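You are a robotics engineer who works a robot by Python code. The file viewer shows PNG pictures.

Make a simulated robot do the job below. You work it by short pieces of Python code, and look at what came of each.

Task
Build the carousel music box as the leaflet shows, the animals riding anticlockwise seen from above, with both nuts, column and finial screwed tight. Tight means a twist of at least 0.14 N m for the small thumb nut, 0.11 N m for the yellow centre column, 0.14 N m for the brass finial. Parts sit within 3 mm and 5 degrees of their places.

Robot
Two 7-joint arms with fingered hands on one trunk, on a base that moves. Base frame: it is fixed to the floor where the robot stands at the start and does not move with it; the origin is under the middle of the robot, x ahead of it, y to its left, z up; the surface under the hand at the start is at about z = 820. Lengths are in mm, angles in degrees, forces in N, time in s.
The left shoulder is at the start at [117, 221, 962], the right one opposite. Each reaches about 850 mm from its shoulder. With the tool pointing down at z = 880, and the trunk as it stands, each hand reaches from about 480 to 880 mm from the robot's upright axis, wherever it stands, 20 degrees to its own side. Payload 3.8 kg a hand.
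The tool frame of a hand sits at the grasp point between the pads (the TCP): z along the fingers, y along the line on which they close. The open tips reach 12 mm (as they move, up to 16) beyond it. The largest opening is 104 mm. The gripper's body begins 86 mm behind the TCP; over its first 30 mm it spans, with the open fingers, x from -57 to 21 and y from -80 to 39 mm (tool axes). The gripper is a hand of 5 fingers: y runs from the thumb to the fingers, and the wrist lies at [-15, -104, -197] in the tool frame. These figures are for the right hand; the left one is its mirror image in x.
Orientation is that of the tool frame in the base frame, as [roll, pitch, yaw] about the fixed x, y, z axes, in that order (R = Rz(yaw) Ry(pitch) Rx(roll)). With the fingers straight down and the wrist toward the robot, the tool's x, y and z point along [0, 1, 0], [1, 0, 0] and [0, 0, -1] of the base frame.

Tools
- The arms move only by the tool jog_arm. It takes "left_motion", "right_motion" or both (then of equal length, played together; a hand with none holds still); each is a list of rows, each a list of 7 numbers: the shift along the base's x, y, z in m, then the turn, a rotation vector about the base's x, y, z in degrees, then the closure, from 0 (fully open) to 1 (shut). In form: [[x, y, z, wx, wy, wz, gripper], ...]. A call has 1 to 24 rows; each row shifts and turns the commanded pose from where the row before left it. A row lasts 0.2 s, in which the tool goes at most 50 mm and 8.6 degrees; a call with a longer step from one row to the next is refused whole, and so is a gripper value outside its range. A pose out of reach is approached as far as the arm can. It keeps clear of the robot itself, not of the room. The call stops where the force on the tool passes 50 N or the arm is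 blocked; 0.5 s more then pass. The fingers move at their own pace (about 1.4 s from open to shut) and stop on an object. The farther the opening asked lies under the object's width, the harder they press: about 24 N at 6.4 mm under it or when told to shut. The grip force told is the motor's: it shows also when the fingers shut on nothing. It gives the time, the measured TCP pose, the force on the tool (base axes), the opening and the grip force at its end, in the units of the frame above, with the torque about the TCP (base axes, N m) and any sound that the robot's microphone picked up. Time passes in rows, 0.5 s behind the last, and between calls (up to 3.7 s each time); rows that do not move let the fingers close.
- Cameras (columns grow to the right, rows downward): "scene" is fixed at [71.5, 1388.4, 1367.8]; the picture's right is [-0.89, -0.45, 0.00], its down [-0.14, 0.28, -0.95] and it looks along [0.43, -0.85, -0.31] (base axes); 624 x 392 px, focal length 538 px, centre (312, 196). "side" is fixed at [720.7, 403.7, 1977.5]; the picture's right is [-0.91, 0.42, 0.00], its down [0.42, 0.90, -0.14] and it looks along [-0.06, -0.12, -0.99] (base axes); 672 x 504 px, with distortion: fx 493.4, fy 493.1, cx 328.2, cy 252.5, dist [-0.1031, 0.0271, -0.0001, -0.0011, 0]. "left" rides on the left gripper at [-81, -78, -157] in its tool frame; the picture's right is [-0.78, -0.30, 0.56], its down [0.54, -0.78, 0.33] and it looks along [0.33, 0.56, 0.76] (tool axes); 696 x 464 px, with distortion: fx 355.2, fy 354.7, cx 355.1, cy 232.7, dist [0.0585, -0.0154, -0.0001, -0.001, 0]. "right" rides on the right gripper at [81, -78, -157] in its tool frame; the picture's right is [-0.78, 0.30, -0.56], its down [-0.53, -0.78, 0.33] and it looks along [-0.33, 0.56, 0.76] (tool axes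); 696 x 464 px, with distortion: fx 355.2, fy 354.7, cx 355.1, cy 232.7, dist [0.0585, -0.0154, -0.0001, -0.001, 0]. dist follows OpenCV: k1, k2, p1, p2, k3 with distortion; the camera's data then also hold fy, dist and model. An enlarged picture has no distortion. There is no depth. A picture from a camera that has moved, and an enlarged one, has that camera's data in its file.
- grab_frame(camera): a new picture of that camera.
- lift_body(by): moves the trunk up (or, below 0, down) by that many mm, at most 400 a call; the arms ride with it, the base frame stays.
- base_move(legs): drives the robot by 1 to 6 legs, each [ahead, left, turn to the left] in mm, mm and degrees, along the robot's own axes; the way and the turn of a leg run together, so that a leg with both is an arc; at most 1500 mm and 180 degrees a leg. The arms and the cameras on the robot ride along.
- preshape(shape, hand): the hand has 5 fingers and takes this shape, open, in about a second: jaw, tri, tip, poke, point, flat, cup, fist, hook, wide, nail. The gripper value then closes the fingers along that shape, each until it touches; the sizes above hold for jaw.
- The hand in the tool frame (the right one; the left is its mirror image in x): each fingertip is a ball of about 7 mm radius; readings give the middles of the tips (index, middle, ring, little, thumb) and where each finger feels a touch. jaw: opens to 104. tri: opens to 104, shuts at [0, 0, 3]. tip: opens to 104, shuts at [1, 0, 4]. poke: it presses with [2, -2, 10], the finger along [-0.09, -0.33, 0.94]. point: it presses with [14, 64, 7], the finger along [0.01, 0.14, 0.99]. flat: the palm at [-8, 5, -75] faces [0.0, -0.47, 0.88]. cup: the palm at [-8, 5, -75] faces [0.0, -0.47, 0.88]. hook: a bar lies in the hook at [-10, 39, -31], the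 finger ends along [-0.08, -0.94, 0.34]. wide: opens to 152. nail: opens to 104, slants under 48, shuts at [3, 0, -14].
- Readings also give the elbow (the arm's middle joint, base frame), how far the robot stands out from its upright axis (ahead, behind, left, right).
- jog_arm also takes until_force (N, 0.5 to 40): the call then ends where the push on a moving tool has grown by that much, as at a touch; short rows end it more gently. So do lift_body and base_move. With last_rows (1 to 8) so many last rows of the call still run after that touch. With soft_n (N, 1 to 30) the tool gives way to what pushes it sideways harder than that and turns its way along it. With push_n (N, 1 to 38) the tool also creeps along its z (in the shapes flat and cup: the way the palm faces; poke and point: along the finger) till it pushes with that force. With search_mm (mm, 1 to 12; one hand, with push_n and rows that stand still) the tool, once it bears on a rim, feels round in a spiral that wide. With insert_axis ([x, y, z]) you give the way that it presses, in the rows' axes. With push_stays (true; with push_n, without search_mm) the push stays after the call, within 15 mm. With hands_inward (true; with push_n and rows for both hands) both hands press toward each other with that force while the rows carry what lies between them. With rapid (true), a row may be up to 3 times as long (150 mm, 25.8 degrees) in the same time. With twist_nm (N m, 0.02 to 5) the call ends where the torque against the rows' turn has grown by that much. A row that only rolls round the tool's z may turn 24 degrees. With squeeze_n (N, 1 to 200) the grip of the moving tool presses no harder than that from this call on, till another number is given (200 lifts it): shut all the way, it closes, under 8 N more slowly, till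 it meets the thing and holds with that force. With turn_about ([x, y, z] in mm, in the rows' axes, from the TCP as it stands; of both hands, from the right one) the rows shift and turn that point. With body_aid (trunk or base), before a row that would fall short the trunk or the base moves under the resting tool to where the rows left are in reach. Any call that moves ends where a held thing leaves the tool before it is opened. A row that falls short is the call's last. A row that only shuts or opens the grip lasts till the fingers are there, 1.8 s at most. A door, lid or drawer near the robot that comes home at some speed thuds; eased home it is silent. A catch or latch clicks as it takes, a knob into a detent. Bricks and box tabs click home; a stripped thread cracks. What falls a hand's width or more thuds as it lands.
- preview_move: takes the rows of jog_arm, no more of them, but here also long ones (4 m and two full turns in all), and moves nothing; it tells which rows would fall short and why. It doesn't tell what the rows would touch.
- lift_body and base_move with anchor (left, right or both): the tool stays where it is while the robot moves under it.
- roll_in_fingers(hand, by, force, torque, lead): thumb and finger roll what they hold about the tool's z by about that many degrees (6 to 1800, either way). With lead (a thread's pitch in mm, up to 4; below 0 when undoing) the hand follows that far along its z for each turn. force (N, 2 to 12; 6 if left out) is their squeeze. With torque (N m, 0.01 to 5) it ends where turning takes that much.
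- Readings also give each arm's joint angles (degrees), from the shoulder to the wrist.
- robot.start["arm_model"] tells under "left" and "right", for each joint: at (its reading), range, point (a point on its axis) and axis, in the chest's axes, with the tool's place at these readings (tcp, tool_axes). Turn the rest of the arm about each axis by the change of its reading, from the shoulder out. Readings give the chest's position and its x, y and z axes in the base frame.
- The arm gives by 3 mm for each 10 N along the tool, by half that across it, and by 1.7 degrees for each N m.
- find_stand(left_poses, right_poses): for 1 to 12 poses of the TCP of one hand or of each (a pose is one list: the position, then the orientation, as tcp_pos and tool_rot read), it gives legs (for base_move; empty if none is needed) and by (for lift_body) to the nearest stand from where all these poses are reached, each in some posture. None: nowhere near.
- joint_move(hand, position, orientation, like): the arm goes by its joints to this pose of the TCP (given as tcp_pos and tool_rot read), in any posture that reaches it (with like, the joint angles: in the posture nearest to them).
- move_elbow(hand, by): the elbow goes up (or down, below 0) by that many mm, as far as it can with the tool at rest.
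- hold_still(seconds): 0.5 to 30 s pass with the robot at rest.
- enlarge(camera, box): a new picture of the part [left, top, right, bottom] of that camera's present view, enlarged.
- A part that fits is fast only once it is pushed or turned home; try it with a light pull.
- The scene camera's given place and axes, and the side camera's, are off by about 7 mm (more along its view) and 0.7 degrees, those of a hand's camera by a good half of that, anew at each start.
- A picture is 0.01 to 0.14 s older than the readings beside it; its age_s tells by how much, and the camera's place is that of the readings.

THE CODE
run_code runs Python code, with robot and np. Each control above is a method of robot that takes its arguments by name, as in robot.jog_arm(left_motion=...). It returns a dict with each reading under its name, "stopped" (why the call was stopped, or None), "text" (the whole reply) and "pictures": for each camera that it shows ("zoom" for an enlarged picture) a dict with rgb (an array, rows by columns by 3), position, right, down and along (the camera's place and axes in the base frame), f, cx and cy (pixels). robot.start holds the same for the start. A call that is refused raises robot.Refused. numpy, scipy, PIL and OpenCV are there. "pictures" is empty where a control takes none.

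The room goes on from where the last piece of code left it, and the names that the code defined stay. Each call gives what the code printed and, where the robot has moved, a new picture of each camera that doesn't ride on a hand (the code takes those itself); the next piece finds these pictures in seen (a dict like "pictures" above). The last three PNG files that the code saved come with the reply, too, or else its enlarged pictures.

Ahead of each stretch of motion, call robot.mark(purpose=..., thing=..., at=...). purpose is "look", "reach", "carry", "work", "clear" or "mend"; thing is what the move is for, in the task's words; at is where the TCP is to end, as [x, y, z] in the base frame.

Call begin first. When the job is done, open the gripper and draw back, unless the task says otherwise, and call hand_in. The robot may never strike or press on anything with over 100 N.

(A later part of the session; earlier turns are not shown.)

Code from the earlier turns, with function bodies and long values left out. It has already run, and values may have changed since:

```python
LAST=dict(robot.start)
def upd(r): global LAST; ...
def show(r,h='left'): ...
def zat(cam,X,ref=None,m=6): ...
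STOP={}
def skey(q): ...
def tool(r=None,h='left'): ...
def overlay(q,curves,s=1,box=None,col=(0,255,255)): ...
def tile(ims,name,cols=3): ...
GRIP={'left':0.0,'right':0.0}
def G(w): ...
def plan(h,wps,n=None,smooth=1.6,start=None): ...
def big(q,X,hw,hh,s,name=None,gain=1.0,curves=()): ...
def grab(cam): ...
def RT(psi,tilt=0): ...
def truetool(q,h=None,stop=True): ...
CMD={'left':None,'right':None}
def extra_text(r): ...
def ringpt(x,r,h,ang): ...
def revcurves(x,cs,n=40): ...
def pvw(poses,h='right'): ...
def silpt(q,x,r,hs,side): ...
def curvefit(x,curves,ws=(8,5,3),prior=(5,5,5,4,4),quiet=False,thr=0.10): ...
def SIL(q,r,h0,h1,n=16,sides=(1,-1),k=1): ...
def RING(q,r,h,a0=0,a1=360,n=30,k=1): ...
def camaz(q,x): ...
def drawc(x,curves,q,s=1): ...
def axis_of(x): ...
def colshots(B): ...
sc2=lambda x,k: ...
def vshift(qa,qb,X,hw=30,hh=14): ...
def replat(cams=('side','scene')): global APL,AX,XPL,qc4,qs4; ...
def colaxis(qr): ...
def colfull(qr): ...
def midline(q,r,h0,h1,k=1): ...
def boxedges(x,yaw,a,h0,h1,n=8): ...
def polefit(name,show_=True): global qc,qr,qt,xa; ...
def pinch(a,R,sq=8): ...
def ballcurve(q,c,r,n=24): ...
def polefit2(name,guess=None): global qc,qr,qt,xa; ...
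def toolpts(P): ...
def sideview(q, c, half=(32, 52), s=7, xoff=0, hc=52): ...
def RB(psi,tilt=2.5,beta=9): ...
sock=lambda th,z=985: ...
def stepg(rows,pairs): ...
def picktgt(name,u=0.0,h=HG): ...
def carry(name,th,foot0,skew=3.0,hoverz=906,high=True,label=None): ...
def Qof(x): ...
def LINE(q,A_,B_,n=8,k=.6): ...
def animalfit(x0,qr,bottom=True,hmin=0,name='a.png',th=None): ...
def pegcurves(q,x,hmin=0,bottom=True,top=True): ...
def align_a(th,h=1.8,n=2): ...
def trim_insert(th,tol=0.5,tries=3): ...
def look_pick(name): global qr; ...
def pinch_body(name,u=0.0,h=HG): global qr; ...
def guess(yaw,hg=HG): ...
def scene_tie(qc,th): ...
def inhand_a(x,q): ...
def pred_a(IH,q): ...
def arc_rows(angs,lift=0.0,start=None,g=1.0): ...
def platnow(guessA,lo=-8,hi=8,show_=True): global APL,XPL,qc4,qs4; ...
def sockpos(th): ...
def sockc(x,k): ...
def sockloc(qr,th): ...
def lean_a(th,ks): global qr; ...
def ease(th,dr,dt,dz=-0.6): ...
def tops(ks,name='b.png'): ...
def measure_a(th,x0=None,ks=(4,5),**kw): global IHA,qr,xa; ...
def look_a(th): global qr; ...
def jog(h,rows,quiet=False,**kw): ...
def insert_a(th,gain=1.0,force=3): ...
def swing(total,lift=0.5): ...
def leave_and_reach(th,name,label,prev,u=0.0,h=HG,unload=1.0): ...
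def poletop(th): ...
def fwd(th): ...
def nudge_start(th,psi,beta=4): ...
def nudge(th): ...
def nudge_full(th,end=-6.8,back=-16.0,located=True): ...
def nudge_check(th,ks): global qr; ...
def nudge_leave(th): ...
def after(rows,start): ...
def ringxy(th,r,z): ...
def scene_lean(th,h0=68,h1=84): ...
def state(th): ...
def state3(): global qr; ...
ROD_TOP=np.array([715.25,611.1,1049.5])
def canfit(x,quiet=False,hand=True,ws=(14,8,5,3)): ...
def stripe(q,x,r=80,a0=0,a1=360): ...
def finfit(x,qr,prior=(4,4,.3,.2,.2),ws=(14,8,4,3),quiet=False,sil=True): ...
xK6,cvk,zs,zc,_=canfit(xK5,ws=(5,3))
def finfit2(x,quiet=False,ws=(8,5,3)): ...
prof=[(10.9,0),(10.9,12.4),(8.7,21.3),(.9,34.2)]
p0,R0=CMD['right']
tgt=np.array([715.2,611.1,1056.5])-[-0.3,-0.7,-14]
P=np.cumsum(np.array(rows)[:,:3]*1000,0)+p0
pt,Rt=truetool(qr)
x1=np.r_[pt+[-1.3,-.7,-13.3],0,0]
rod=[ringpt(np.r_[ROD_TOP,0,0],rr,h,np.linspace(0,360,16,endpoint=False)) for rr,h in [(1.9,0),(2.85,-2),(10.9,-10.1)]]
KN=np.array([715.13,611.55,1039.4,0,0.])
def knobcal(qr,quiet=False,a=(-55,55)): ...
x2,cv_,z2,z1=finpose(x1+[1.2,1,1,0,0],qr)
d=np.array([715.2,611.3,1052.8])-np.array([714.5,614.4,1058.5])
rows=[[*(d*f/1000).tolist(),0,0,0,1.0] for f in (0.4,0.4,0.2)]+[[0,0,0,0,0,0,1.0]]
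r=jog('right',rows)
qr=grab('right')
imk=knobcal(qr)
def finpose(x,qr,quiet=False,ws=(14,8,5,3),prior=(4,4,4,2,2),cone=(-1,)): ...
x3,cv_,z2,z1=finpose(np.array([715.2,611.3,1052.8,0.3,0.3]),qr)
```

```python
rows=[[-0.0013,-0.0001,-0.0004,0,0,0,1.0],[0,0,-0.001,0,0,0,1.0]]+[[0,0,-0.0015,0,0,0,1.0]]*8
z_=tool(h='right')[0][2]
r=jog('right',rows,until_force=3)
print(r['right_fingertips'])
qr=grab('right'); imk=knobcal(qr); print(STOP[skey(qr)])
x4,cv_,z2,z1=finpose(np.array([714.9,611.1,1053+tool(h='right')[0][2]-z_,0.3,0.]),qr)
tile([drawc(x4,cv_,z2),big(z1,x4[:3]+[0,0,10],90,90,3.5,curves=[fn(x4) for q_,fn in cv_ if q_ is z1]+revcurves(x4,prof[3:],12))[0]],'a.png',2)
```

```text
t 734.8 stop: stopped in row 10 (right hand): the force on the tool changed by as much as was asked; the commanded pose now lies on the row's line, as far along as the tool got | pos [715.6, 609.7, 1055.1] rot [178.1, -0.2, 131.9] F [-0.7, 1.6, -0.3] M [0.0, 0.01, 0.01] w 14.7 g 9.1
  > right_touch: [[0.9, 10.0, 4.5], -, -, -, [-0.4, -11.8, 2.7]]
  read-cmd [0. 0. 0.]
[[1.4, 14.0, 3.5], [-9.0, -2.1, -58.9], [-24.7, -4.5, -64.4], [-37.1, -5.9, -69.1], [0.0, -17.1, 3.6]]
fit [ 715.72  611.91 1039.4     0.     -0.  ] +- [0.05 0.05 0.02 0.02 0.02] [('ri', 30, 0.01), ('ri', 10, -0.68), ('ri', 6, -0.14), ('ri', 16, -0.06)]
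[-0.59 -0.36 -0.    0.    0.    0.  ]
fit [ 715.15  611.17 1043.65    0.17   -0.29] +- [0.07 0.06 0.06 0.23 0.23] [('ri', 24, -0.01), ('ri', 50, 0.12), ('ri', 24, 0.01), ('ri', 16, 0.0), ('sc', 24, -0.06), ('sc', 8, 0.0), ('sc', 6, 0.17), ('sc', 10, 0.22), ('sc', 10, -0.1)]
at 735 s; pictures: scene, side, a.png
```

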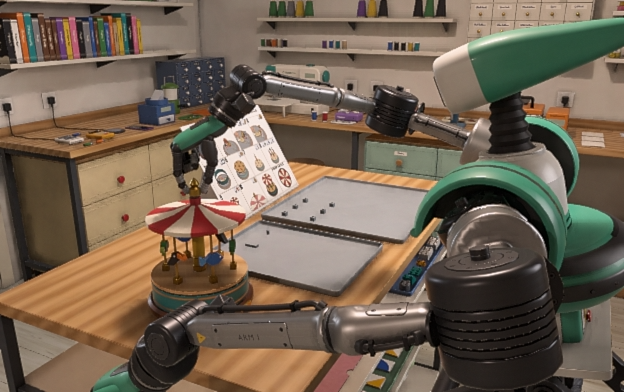

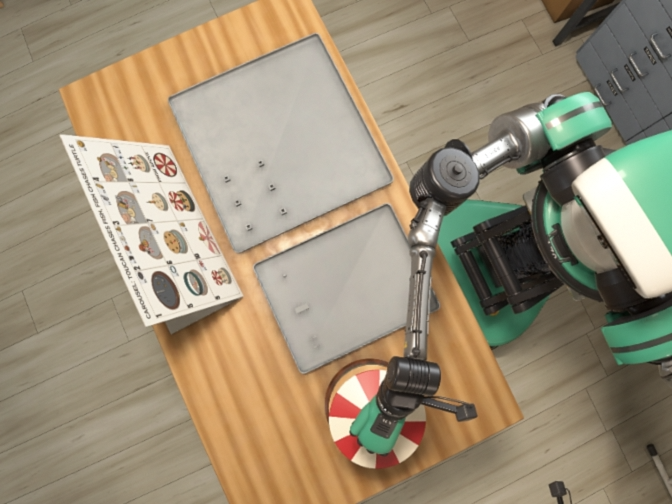

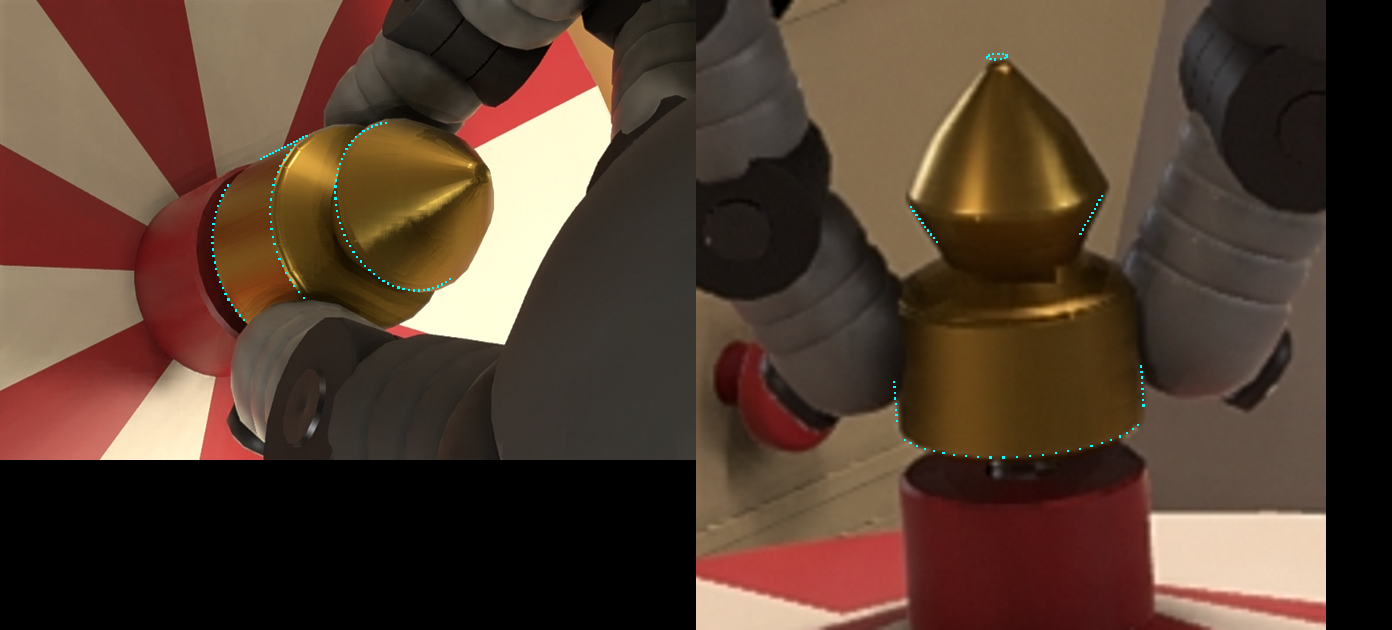

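```python
robot.mark(purpose='work',thing='finial',at=[715.2,611.1,1051.0])
r=upd(robot.roll_in_fingers(hand='right',by=360,force=8,lead=3.0)); CMD['right']=tool(h='right'); GRIP['right']=G(r['right_width'])
show(r,'right'); extra_text(r); print(r['right_fingertips'])
qr=grab('right'); imk=knobcal(qr); print(STOP[skey(qr)])
x5,cv_,z2,z1=finpose(np.array([715.0,611.1,1042.2,0.,0.]),qr)
pt,Rt=truetool(qr); print('finial in tool',Rt.T@(x5[:3]+[0,0,8]-pt),'TCP over bottom',pt[2]-x5[2])
tile([drawc(x5,cv_,z2),big(z1,x5[:3]+[0,0,10],90,90,3.5,curves=[fn(x5) for q_,fn in cv_ if q_ is z1]+revcurves(x5,prof[3:],12))[0]],'a.png',2)
```

```text
t 751.4 stop: None | pos [715.4, 610.5, 1052.7] rot [178.1, -0.2, 131.9] F [-0.2, -0.1, 0.2] M [-0.02, 0.04, 0.02] w 24.1 g 0.1
  > fingers rolled: 358.0
  > strokes: 8
[[3.4, 19.5, 3.8], [-9.1, -3.4, -50.9], [-25.3, -6.4, -59.0], [-37.6, -7.7, -64.7], [-4.3, -21.2, 3.1]]
fit [ 715.8   612.42 1039.4     0.     -0.  ] +- [0.08 0.05 0.02 0.02 0.02] [('ri', 30, 0.45), ('ri', 30, -0.19), ('ri', 16, -0.02), ('ri', 16, -0.59)]
[-0.67 -0.87 -0.    0.    0.    0.  ]
fit [ 714.57  611.65 1042.42    0.4    -0.19] +- [0.06 0.06 0.06 0.22 0.22] [('ri', 24, 0.01), ('ri', 50, 0.12), ('ri', 23, -0.17), ('ri', 16, -0.01), ('sc', 24, -0.05), ('sc', 8, 0.0), ('sc', 8, 0.01), ('sc', 10, 0.21), ('sc', 10, -0.09)]
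finial in tool [ 1.65 -0.93  2.77] TCP over bottom 10.787786051649618
at 751 s; pictures: scene, side, a.png
```

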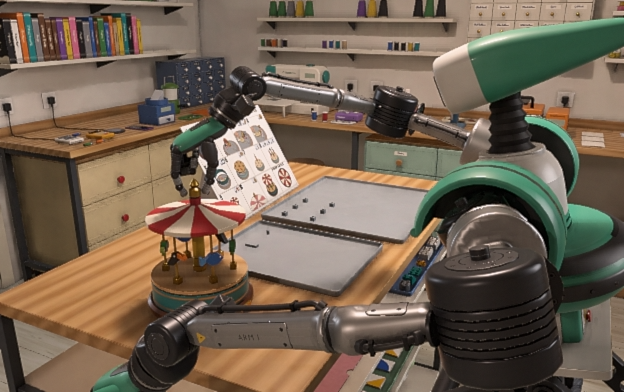

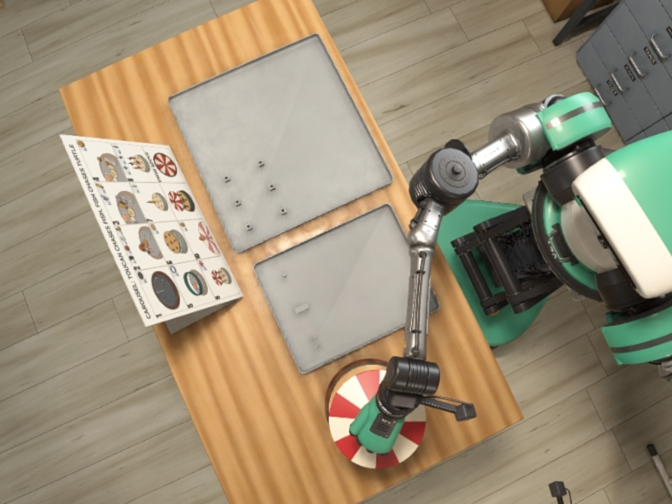

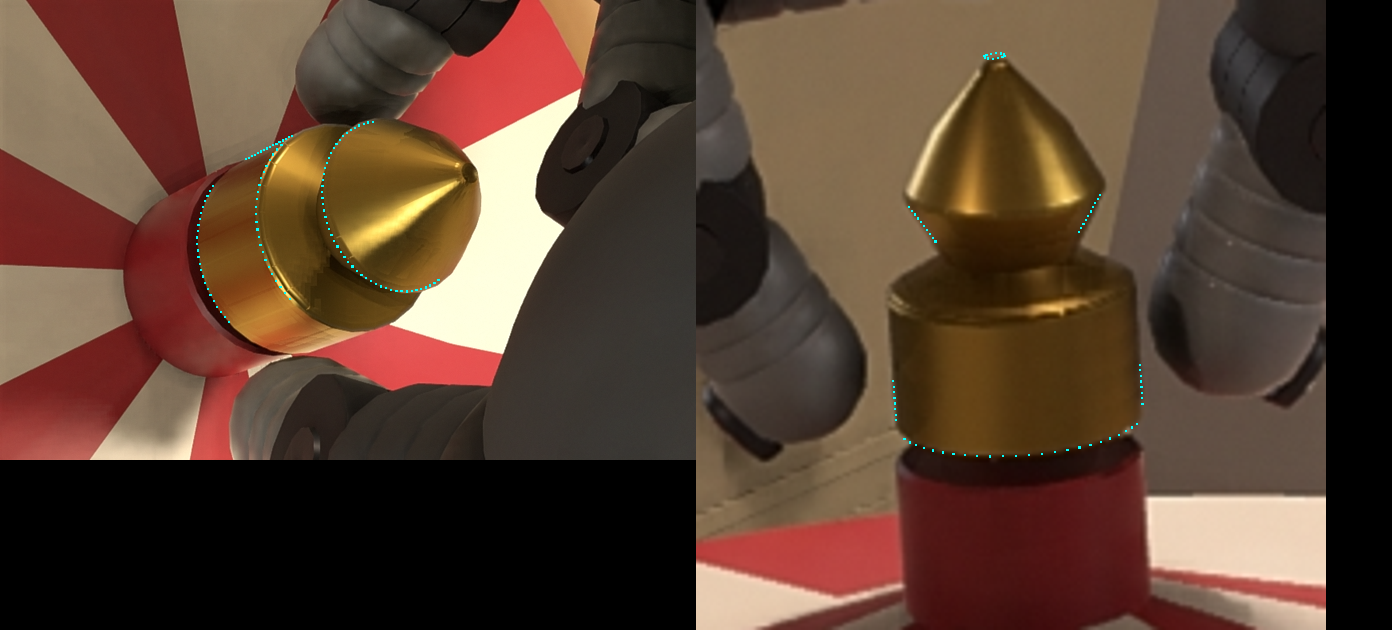

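```python
ZG=np.array([715.1,611.2,1045.])
zA=zat('scene',ZG)
r=upd(robot.roll_in_fingers(hand='right',by=540,force=8,lead=1.6)); CMD['right']=tool(h='right'); GRIP['right']=G(r['right_width'])
show(r,'right'); extra_text(r); print(r['right_fingertips'])
zB=zat('scene',ZG)
qr=grab('right'); imk=knobcal(qr); print(STOP[skey(qr)])
x6,cv_,z2,z1=finpose(np.array([714.9,611.3,1040.2,0.,0.]),qr,ws=(8,5,3))
pt,Rt=truetool(qr); print('finial in tool',Rt.T@(x6[:3]+[0,0,8]-pt),'TCP over bottom',pt[2]-x6[2])
print('sank',vshift(zA,zB,ZG+[0,0,22],hw=32,hh=28))
tile([drawc(x6,cv_,z2),big(zA,ZG,50,60,6,gain=1.5)[0],big(zB,ZG,50,60,6,gain=1.5)[0]],'a.png',3)
```

```text
t 778.1 stop: None | pos [716.7, 611.2, 1051.0] rot [178.1, -0.2, 131.9] F [0.1, -0.1, 0.3] M [-0.01, 0.0, 0.03] w 22.7 g 0.1
  > left_mean force: [0.0, -0.04, -0.02]
  > fingers rolled: 538.0
  > strokes: 12
[[5.1, 19.3, 3.5], [-8.1, -3.2, -51.6], [-25.3, -6.4, -59.0], [-35.8, -6.9, -64.4], [-4.6, -21.2, 4.4]]
fit [ 714.17  611.53 1039.4     0.     -0.  ] +- [0.05 0.04 0.02 0.02 0.02] [('ri', 29, 0.05), ('ri', 29, -0.58), ('ri', 16, 0.06), ('ri', 16, -0.07)]
[ 0.96  0.02 -0.    0.    0.    0.  ]
fit [ 715.1   611.11 1040.26    0.41    0.1 ] +- [0.06 0.07 0.06 0.22 0.23] [('ri', 24, -0.04), ('ri', 50, 0.05), ('ri', 24, -0.15), ('ri', 16, -0.05), ('sc', 23, 0.03), ('sc', 8, 0.02), ('sc', 8, 0.1), ('sc', 9, 0.25), ('sc', 10, -0.0)]
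finial in tool [ 1.37 -0.79  2.36] TCP over bottom 10.373572500467617
sank 2.0266857950328667
at 778 s; pictures: scene, side
```

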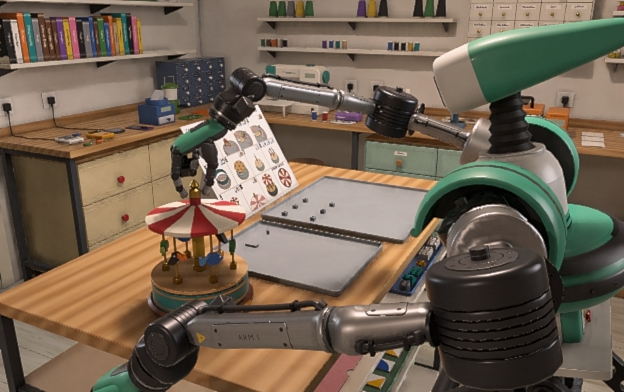

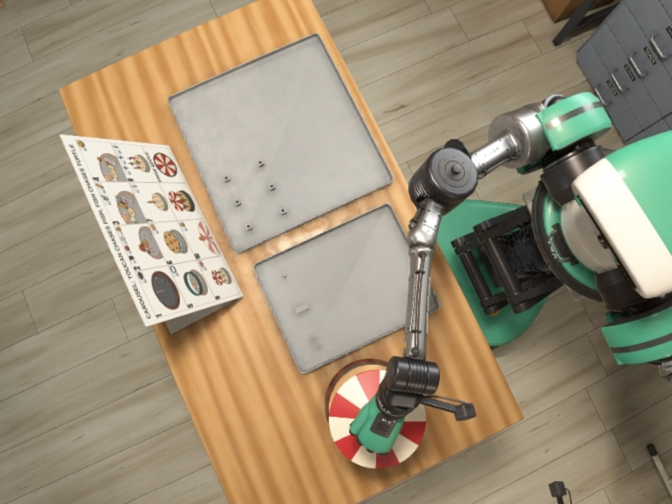

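```python
tile([drawc(x6,cv_,z2),big(zB,ZG,50,38,7,gain=1.5)[0]],'b.png',2)
```

```text
at 778 s; pictures: b.png
```

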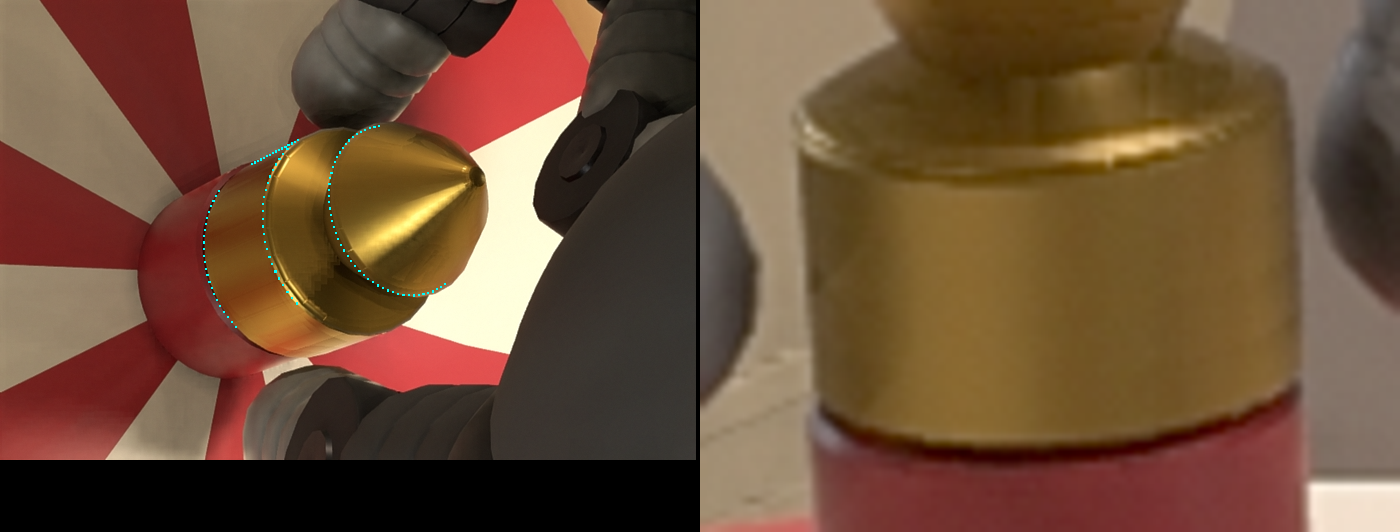

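```python
r=upd(robot.roll_in_fingers(hand='right',by=180,force=8,lead=1.4)); CMD['right']=tool(h='right'); GRIP['right']=G(r['right_width'])
show(r,'right'); extra_text(r); print(r['right_fingertips'])
zC=zat('scene',ZG)
qr=grab('right'); imk=knobcal(qr); print(STOP[skey(qr)])
x7,cv_,z2,z1=finpose(np.array([715.0,611.2,1039.6,0.,0.]),qr,ws=(8,5,3))
pt,Rt=truetool(qr); print('finial in tool',Rt.T@(x7[:3]+[0,0,8]-pt),'TCP over bottom',pt[2]-x7[2])
print('sank',vshift(zB,zC,ZG+[0,0,22],hw=32,hh=28))
xK7,cvk,zs,zc,_=canfit(xK6,ws=(5,3)); print(stripe(zs,xK7)[:4])
tile([drawc(x7,cv_,z2),big(zC,ZG,50,38,7,gain=1.5)[0]],'a.png',2)
```

```text
t 791.2 stop: None | pos [716.7, 611.5, 1050.5] rot [178.1, -0.2, 131.9] F [-0.2, 0.4, -0.2] M [-0.02, 0.03, 0.01] w 20.4 g 0.0
  > left_mean force: [-0.05, 0.04, -0.05]
  > fingers rolled: 186.0
  > strokes: 5
[[6.9, 19.0, 3.6], [-8.3, -2.9, -50.6], [-25.3, -6.4, -59.0], [-36.8, -5.7, -64.2], [-6.5, -19.4, 3.7]]
fit [ 714.13  611.53 1039.4     0.     -0.  ] +- [0.05 0.05 0.02 0.02 0.02] [('ri', 29, 0.06), ('ri', 30, -0.42), ('ri', 15, 0.49), ('ri', 16, -0.09)]
[ 1.    0.02 -0.    0.    0.    0.  ]
fit [ 715.02  611.24 1039.72    0.38   -0.18] +- [0.07 0.07 0.06 0.24 0.25] [('ri', 24, -0.03), ('ri', 49, 0.08), ('ri', 24, -0.16), ('ri', 15, 0.01), ('sc', 23, 0.02), ('sc', 8, -0.03), ('sc', 8, 0.09), ('sc', 8, 0.24), ('sc', 10, -0.05)]
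finial in tool [ 1.3  -1.    2.37] TCP over bottom 10.399671809331721
sank 0.6864580918659632
fit [715.14 611.41 995.17   0.08  -0.12] +- [0.03 0.03 0.05 0.04 0.04] [('sc', 50, -0.08), ('sc', 47, 0.07), ('sc', 13, 0.01), ('sc', 14, -0.09), ('si', 89, 0.01)]
[(np.float64(2.6), 'R'), (np.float64(32.1), 'W'), (np.float64(62.4), 'R'), (np.float64(92.1), 'W')]
at 791 s; pictures: scene, side, a.png
```

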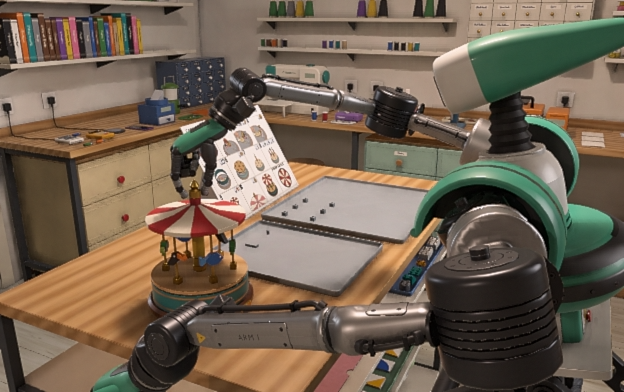

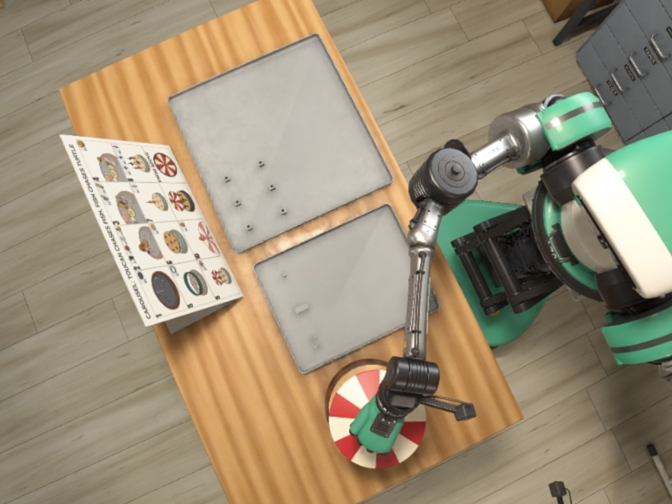

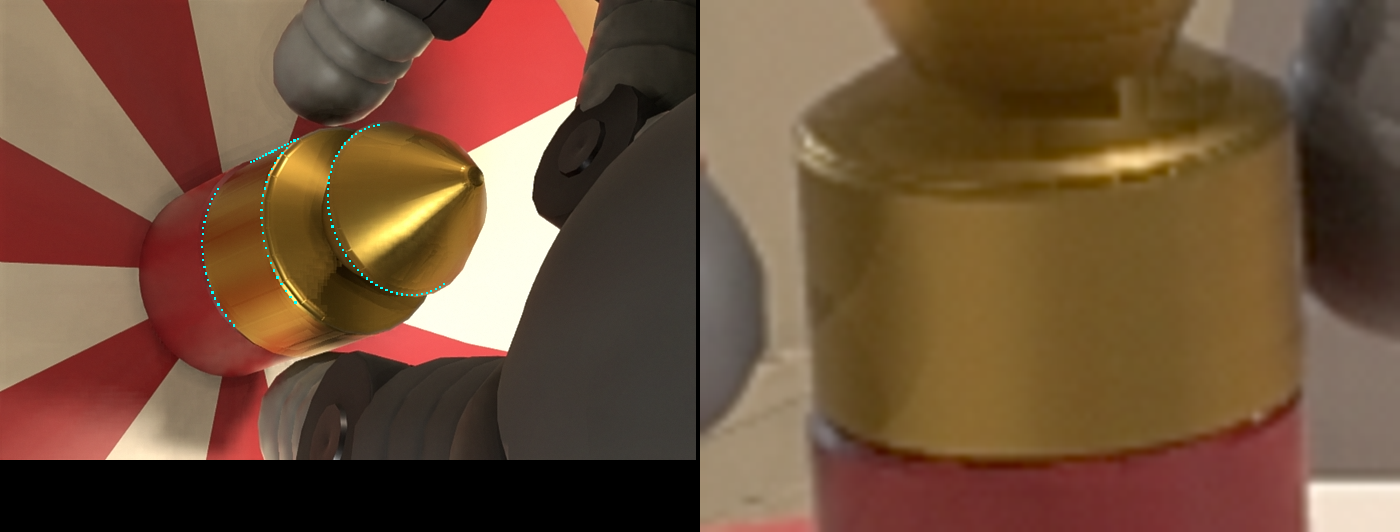

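```python
robot.mark(purpose='reach',thing='finial',at=[715.2,611.1,1050.5])
p0,R0=CMD['right']
R2=RT(50,1.2)
print(pvw([(p0+[0,0,28],R2),(p0,R2),(p0,RT(30,1.2)),(p0,RT(8,1.2))]))
rows=plan('right',[dict(d=[0,0,0],t=0.6),dict(d=[0,0,28],R=R2,v=11)],start=(p0,R0),smooth=1.2)
rows=stepg(rows,[(0,60)])
r=jog('right',rows)
r=upd(robot.preshape(shape='tri',hand='right')); GRIP['right']=0.0; show(r,'right'); print(r['right_fingertips'])
qr=grab('right'); imk=knobcal(qr); print(STOP[skey(qr)])
pt,Rt=truetool(qr); print('true',pt,'cmd',CMD['right'][0])
imk.save('a.png')
```

```text
every row is in reach
t 792.7 stop: None | pos [715.8, 610.4, 1076.7] rot [178.6, 0.1, 139.8] F [-1.1, -0.1, 0.8] M [-0.03, -0.02, 0.01] w 59.2 g 0.0
  read-cmd [-0.9 -1.1 -1.8]
t 793.6 stop: None | pos [716.0, 610.2, 1076.7] rot [178.6, 0.0, 139.5] F [-0.2, 0.2, -0.6] M [-0.04, -0.03, 0.0] w 96.6 g 0.0
[[8.8, 57.2, 2.7], [-9.3, 54.6, 4.0], [-24.7, -6.1, -55.3], [-36.9, -8.3, -61.4], [-0.3, -59.4, 2.7]]
fit [ 715.16  612.44 1039.4     0.     -0.  ] +- [0.04 0.04 0.02 0.02 0.02] [('ri', 30, 0.03), ('ri', 30, -0.29), ('ri', 16, 0.05), ('ri', 16, -0.13)]
[-0.03 -0.89 -0.    0.    0.    0.  ]
true [ 717.81  610.12 1077.23] cmd [ 716.7  611.5 1078.5]
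at 794 s; pictures: scene, side, a.png
```

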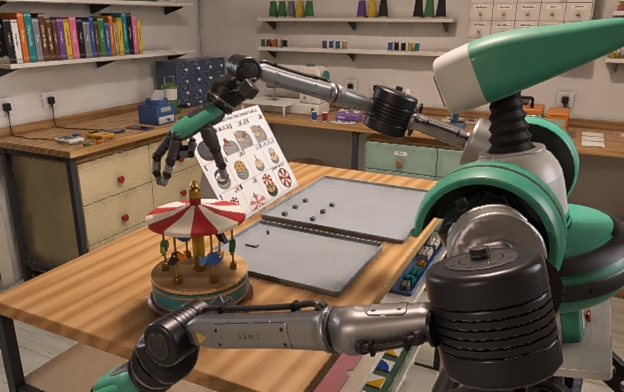

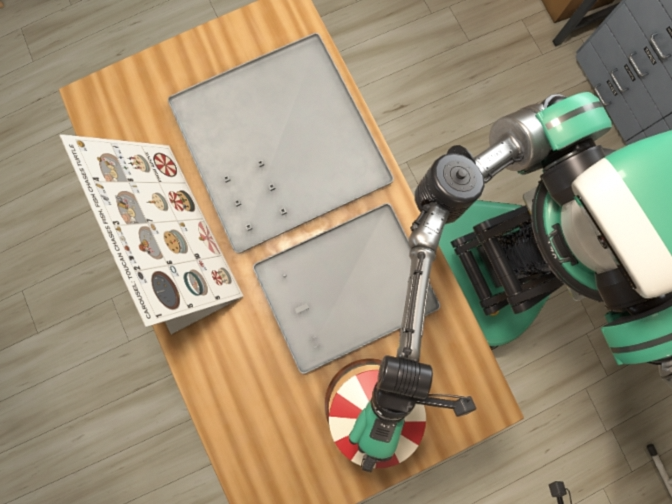

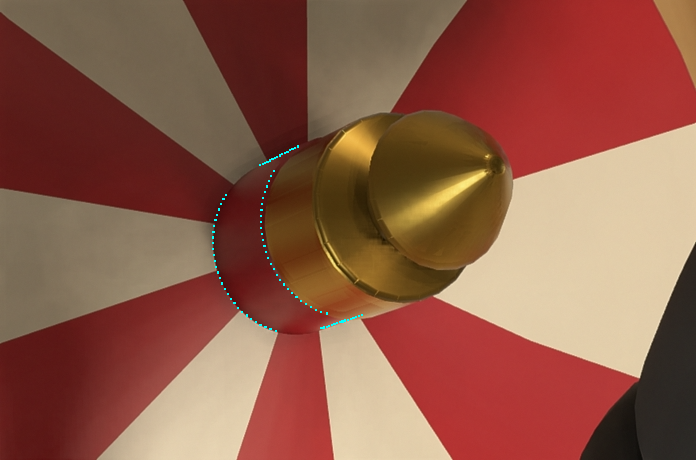

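```python
XFIN=np.array([715.05,611.2,1039.6,0,0.])
def finrel(qr,quiet=False,top=True):
    k=skey(qr); STOP[k]=np.zeros(6)
    z2=zat('right',XFIN[:3]+[0,0,8],ref=qr,m=5); az=camaz(z2,XFIN)
    def rim(x): return ringpt(x+np.array([.1,.2,0,0,0]),94,8-44.4,np.linspace(az-125,az+15,70))
    cv_=RING(z2,10.9,0.2,az-60,az+25,24,k=.6)+RING(z2,8.75,21.3,az-100,az+100,50)+RING(z2,10.9,12.3,az-70,az+25,24,k=.5)+[(qr,rim)]
    x=curvefit(XFIN,cv_,ws=(12,8,5,3),prior=(4,4,3,.5,.5),quiet=quiet)
    pt,Rt=truetool(qr); a=axis_of(x); 
    h=((pt+Rt[:,2]*3.7)-x[:3])@a; c=Rt.T@(x[:3]+a*h-pt)
    print('axis in tool at the pads',c.round(2),'pads over bottom',round(h,2),'axis dir in tool (deg)',np.degrees((Rt.T@a)[:2]).round(2))
    return x,pt,Rt,c,h,[drawc(x,cv_,z2),drawc(x,cv_,qr)]
x8,pt,Rt,c,h,ims=finrel(qr); tile(ims,'a.png',2)
d=Rt@np.array([c[0]+0.9,c[1],0]); d[2]=7.0-h; print(d)
```

```text
fit [ 714.97  611.98 1039.91    0.27    0.15] +- [0.09 0.05 0.21 0.11 0.08] [('ri', 24, 0.01), ('ri', 50, 0.13), ('ri', 23, -0.16), ('ri', 70, 0.0)]
axis in tool at the pads [ 2.77 -1.03  3.67] pads over bottom 33.63 axis dir in tool (deg) [-0.1   1.61]
[ -3.46   1.59 -26.63]
at 796 s; pictures: a.png
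```

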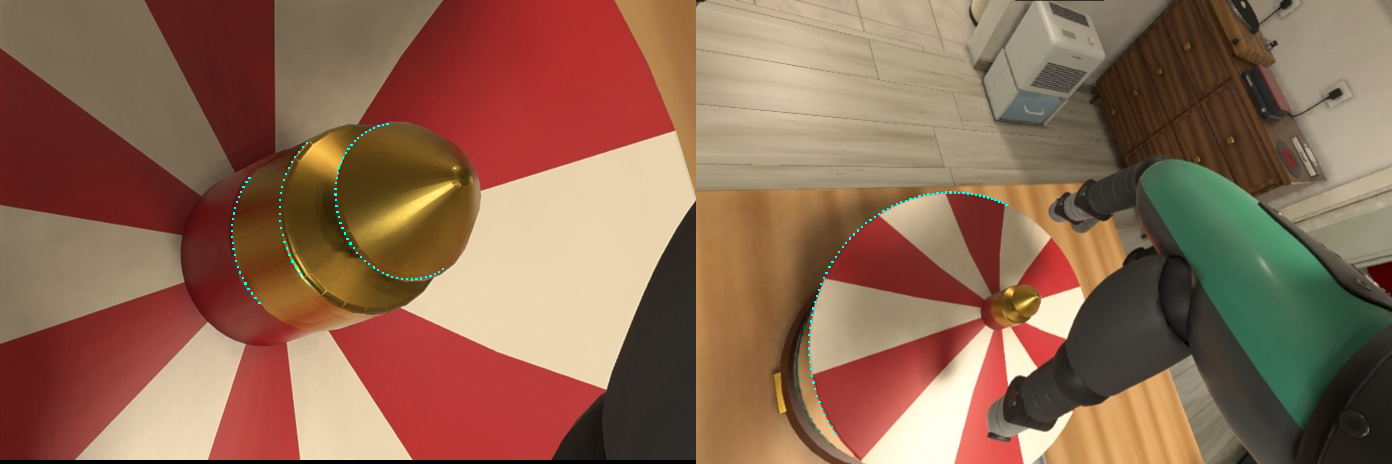

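```python
p0,R0=CMD['right']
rows=plan('right',[dict(d=[-3.4,1.2,-14],v=6),dict(d=[0,0,-14],v=6)],start=(p0,R0),smooth=1.2)
rows=stepg(rows,[(0,32)])
r=jog('right',rows,until_force=4); print(r['right_fingertips'])
qr=grab('right'); x8,pt,Rt,c,h,ims=finrel(qr); z1=zat('scene',ZG)
tile([ims[0],big(z1,ZG+[0,0,8],100,70,3.3)[0]],'a.png',2)
```

```text
t 799.9 stop: None | pos [712.0, 612.2, 1050.4] rot [178.6, 0.0, 139.5] F [0.3, 0.8, 0.1] M [0.0, -0.07, 0.03] w 31.9 g 0.1
  read-cmd [-1.3 -0.5 -0.1]
[[9.2, 23.6, 3.8], [-8.4, 23.3, 3.3], [-25.0, -7.1, -56.5], [-35.7, -7.7, -61.4], [0.3, -23.2, 3.2]]
fit [ 715.26  611.55 1041.43   -0.21    0.43] +- [0.11 0.05 0.21 0.13 0.07] [('ri', 24, 0.03), ('ri', 50, 0.08), ('ri', 23, 0.03), ('ri', 70, 0.02)]
axis in tool at the pads [-1.62 -0.01  3.69] pads over bottom 5.67 axis dir in tool (deg) [0.29 1.6 ]
at 800 s; pictures: scene, side, a.png
```

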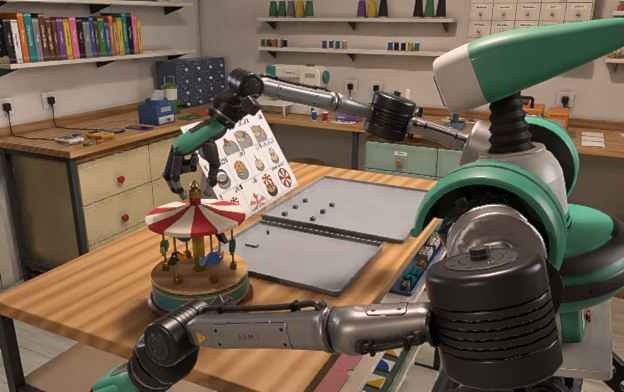

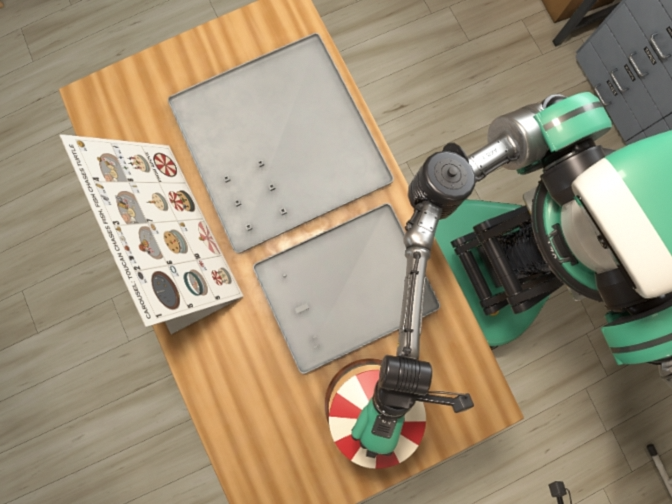

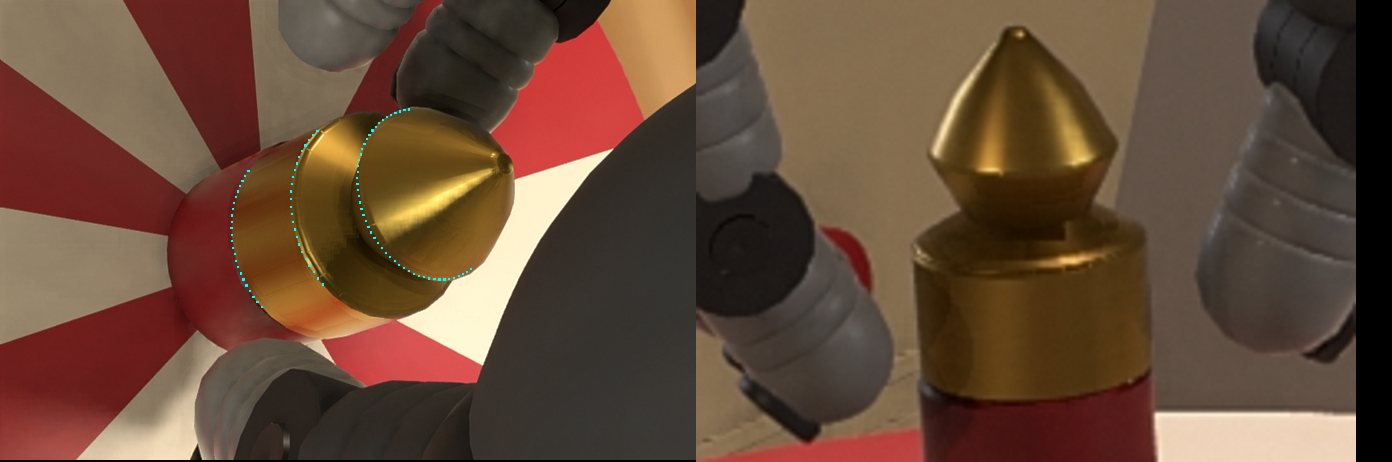

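```python
robot.mark(purpose='work',thing='finial',at=[715.2,611.1,1050.5])
g=GRIP['right']
rows=[[0.0005,-0.0004,0.0012,0,0,0,g],[0,0,0,0,0,0,1.0]]+[[0,0,0,0,0,0,1.0]]*3+[[0,0,0,0,0,-8.4,1.0]]*4
r=jog('right',rows,squeeze_n=19,twist_nm=0.18); print(r['right_fingertips'])
qr=grab('right'); x9,pt,Rt,c,h,ims=finrel(qr); zD=zat('scene',ZG)
xK8,cvk,zs,zc,_=canfit(xK7,ws=(8,5,3)); print(stripe(zs,xK8)[:4])
print('sank',vshift(zC,zD,ZG+[0,0,22],hw=26,hh=24))
tile([ims[0],big(zD,ZG+[0,0,8],100,70,3.3)[0]],'a.png',2)
```

```text
t 802.8 stop: None | pos [712.4, 610.9, 1051.6] rot [178.7, 0.3, 106.2] F [-2.1, 2.7, 0.5] M [-0.04, 0.0, 0.03] w 15.3 g 16.0
  > right_touch: [[6.4, 9.0, 2.7], [-6.1, 11.1, 4.8], -, -, [-1.0, -8.9, 3.0]]
  read-cmd [-1.4 -1.4 -0.1]
[[8.2, 12.8, 2.4], [-8.8, 15.0, 4.1], [-25.4, -5.2, -65.1], [-36.6, -5.7, -70.0], [-0.6, -14.3, 2.4]]
fit [ 716.38  611.23 1042.02    0.12    0.14] +- [0.11 0.05 0.22 0.08 0.12] [('ri', 21, 0.03), ('ri', 50, 0.05), ('ri', 23, 0.04), ('ri', 70, -0.01)]
axis in tool at the pads [-1.04  0.98  3.73] pads over bottom 7.35 axis dir in tool (deg) [-0.14  1.4 ]
fit [715.22 611.28 995.14   0.14  -0.16] +- [0.03 0.03 0.05 0.03 0.04] [('sc', 50, -0.0), ('sc', 48, 0.03), ('sc', 13, 0.03), ('sc', 14, -0.08), ('si', 89, 0.01)]
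[(np.float64(1.6), 'R'), (np.float64(31.4), 'W'), (np.float64(61.6), 'R'), (np.float64(91.4), 'W')]
sank -0.032688480565058034
at 803 s; pictures: scene, side, a.png
```

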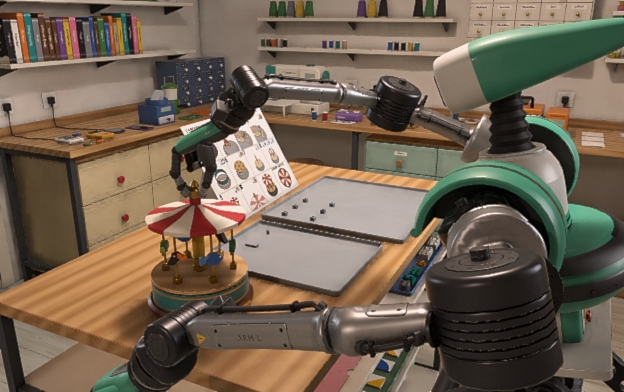

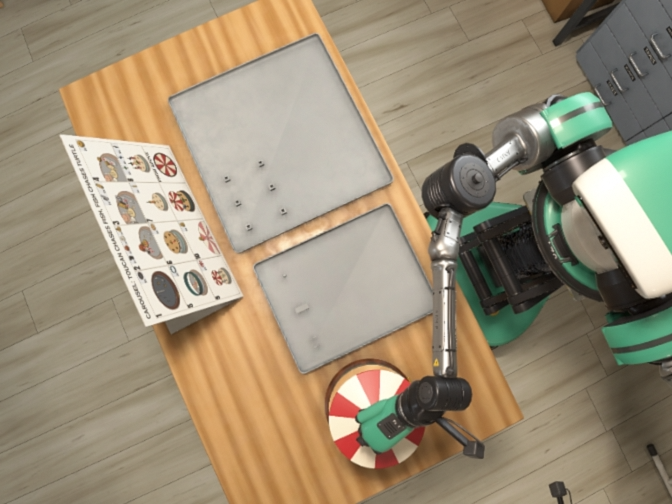

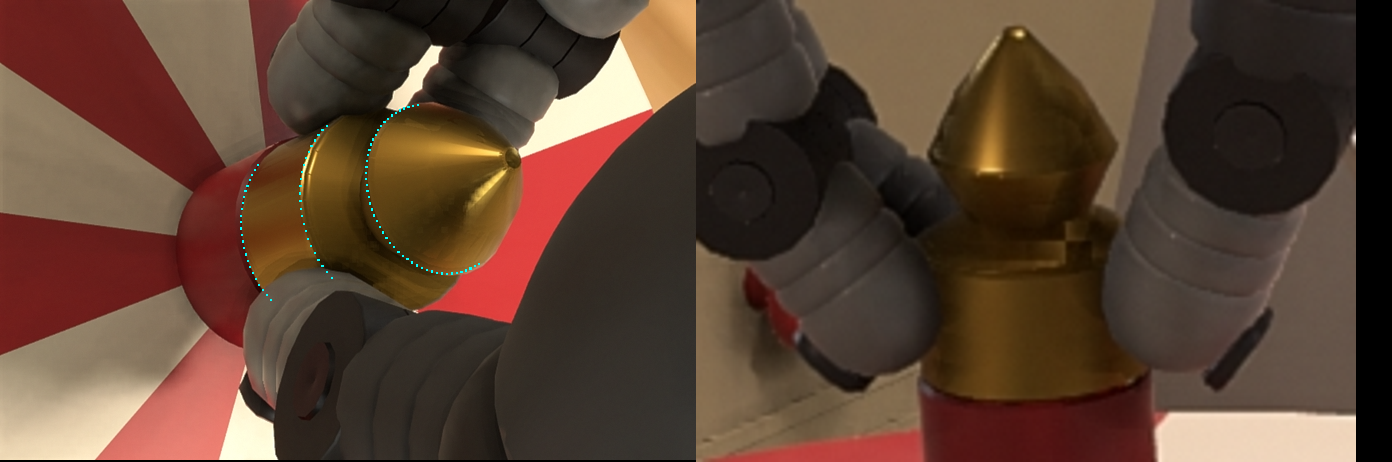

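```python
print(LAST['right_joint angles'], LAST["right joints allow a turn about the tool's z of"])
print(robot.preview_move(right_motion=[[0,0,0,0,0,-8.4,1.0]]*10)['text'])
print(robot.start['arm_model']['right'] if False else [ (j['range']) for j in robot.start['arm_model']['right']['joints']] if 'joints' in robot.start['arm_model']['right'] else robot.start['arm_model']['right'].keys())
```

```text
[124.5, -4.8, -93.4, 57.1, 83.2, -71.4, 49.0] [40.0, -60.0]
right hand would fall short: row 5, 6, 7, 8, 9, 10 (row 5: joint 2 at its end (1 is at the shoulder); short by 2.0 mm and 3.0 degrees; no clear posture reaches the last pose from here; it does with the base 141.0 mm ahead and 141.0 to the left; with body_aid the robot looks for a place from which the rows are in reach)
right fingertips at the last pose, as now bent (base frame): [[726.0, 601.0, 1049.0], [710.0, 593.0, 1048.0], [687.0, 606.0, 1116.0], [676.0, 603.0, 1121.0], [707.0, 624.0, 1048.0]]
dict_keys(['at', 'range', 'point', 'axis', 'slides', 'tcp', 'tool_axes'])
at 803 s; pictures: scene, side
```

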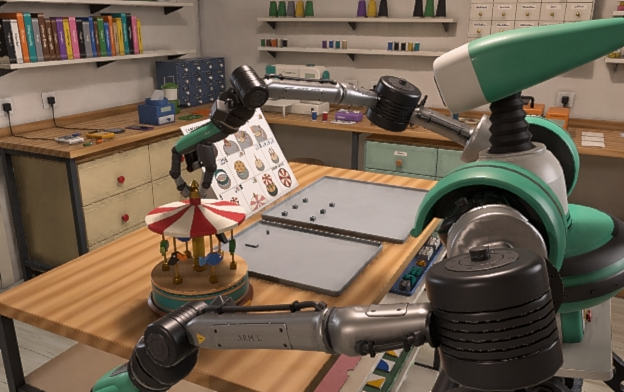

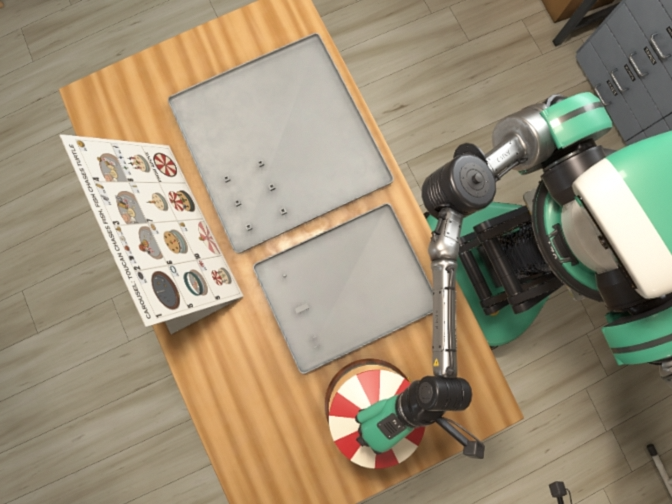

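```python
rows=[[-0.0002,0.0003,0,0,0,-7.4,1.0]]+[[0,0,0,0,0,-7.4,1.0]]*2
r=jog('right',rows,squeeze_n=19,twist_nm=0.16); print(r['right_fingertips'],r['right_joint angles'])
qr=grab('right'); x9,pt,Rt,c,h,ims=finrel(qr); zE=zat('scene',ZG)
xK8,cvk,zs,zc,_=canfit(xK8,ws=(8,5,3)); print(stripe(zs,xK8)[:4])
tile([ims[0],big(zE,ZG+[0,0,8],100,70,3.3)[0]],'a.png',2)
```

```text
t 803.9 stop: None | pos [713.6, 612.5, 1051.6] rot [178.6, -0.2, 84.0] F [0.1, 5.5, 0.9] M [0.01, -0.01, 0.1] w 14.7 g 19.2
  > right_touch: [[6.6, 9.7, 3.1], [-7.8, 10.2, 3.5], -, -, [-1.8, -9.5, 1.7]]
  read-cmd [ 0.  -0.1 -0.1]
[[8.9, 12.5, 3.4], [-8.8, 15.0, 4.1], [-25.6, -4.9, -66.1], [-36.6, -5.7, -70.0], [-1.2, -14.0, 1.6]] [125.7, -13.0, -94.5, 48.8, 78.0, -82.6, 68.1]
fit [ 715.77  611.91 1039.88    0.13   -0.06] +- [0.07 0.06 0.18 0.06 0.12] [('ri', 22, 0.01), ('ri', 49, 0.0), ('ri', 23, 0.05), ('ri', 70, 0.01)]
axis in tool at the pads [-1.71  1.49  3.73] pads over bottom 7.12 axis dir in tool (deg) [0.22 1.55]
fit [715.14 611.11 995.14   0.03  -0.23] +- [0.04 0.03 0.05 0.03 0.04] [('sc', 49, -0.0), ('sc', 46, -0.09), ('sc', 13, 0.02), ('sc', 14, -0.12), ('si', 89, 0.0)]
[(np.float64(1.4), 'R'), (np.float64(30.9), 'W'), (np.float64(61.4), 'R'), (np.float64(90.9), 'W')]
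at 804 s; pictures: scene, side, a.png
```

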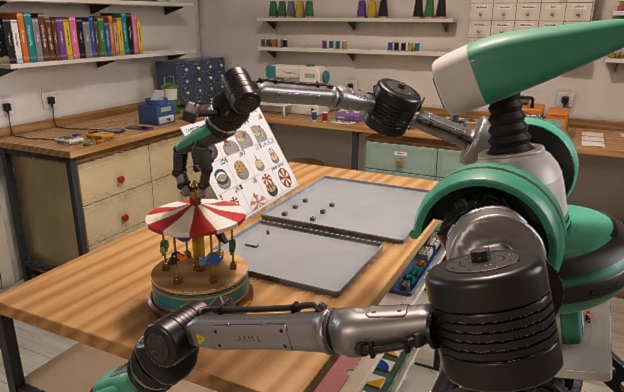

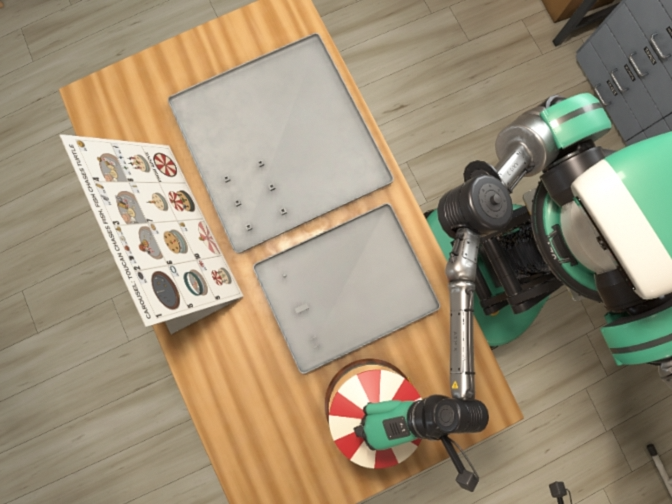

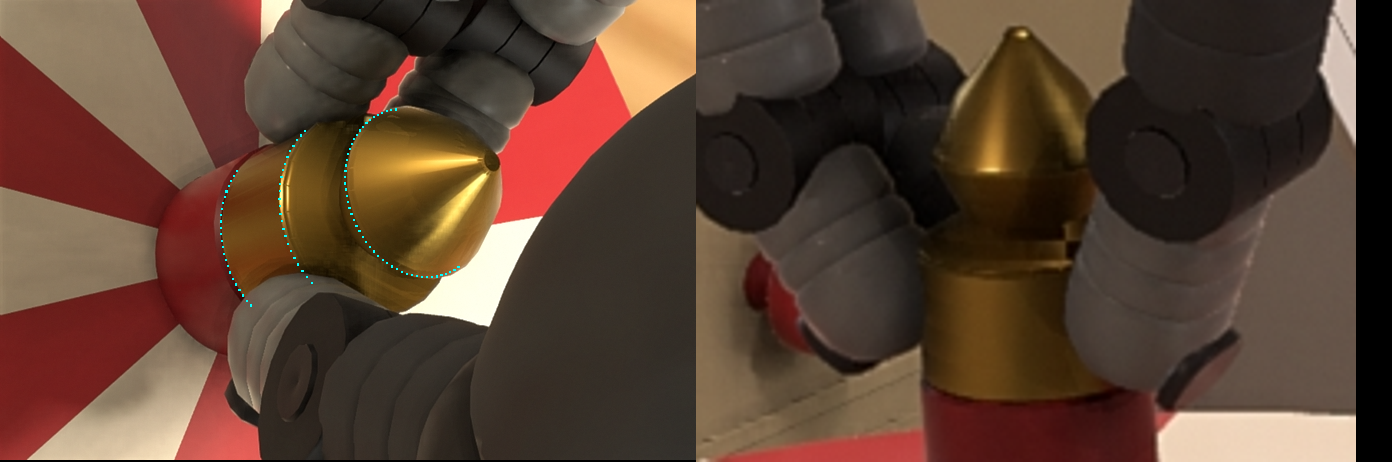

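```python
g=G(32)
rows=[[0,0,0,0,0,0,g]]+[[0,0,0,0,0,8.3,g]]*6+[[0,0,0,0,0,0,g]]
r=jog('right',rows); print(r['right_fingertips'])
qr=grab('right'); x9,pt,Rt,c,h,ims=finrel(qr); zE=zat('scene',ZG)
tile([ims[0],big(zE,ZG+[0,0,8],100,70,3.3)[0]],'a.png',2)
```

```text
t 807.0 stop: None | pos [711.9, 610.7, 1050.1] rot [179.0, -0.1, 134.1] F [-1.1, 0.3, -0.2] M [0.01, 0.01, 0.0] w 33.5 g 0.1
  read-cmd [-1.7 -1.9 -1.6]
[[8.2, 23.8, 4.2], [-9.2, 22.1, 4.7], [-25.8, -7.2, -55.0], [-36.0, -7.7, -62.2], [0.3, -24.0, 3.3]]
fit [ 713.26  610.93 1040.46   -0.11    0.58] +- [0.13 0.05 0.24 0.13 0.09] [('ri', 24, 0.03), ('ri', 49, 0.09), ('ri', 24, -0.2), ('ri', 69, -0.01)]
axis in tool at the pads [-0.43  0.43  3.7 ] pads over bottom 4.79 axis dir in tool (deg) [0.62 1.29]
at 807 s; pictures: scene, side, a.png
```

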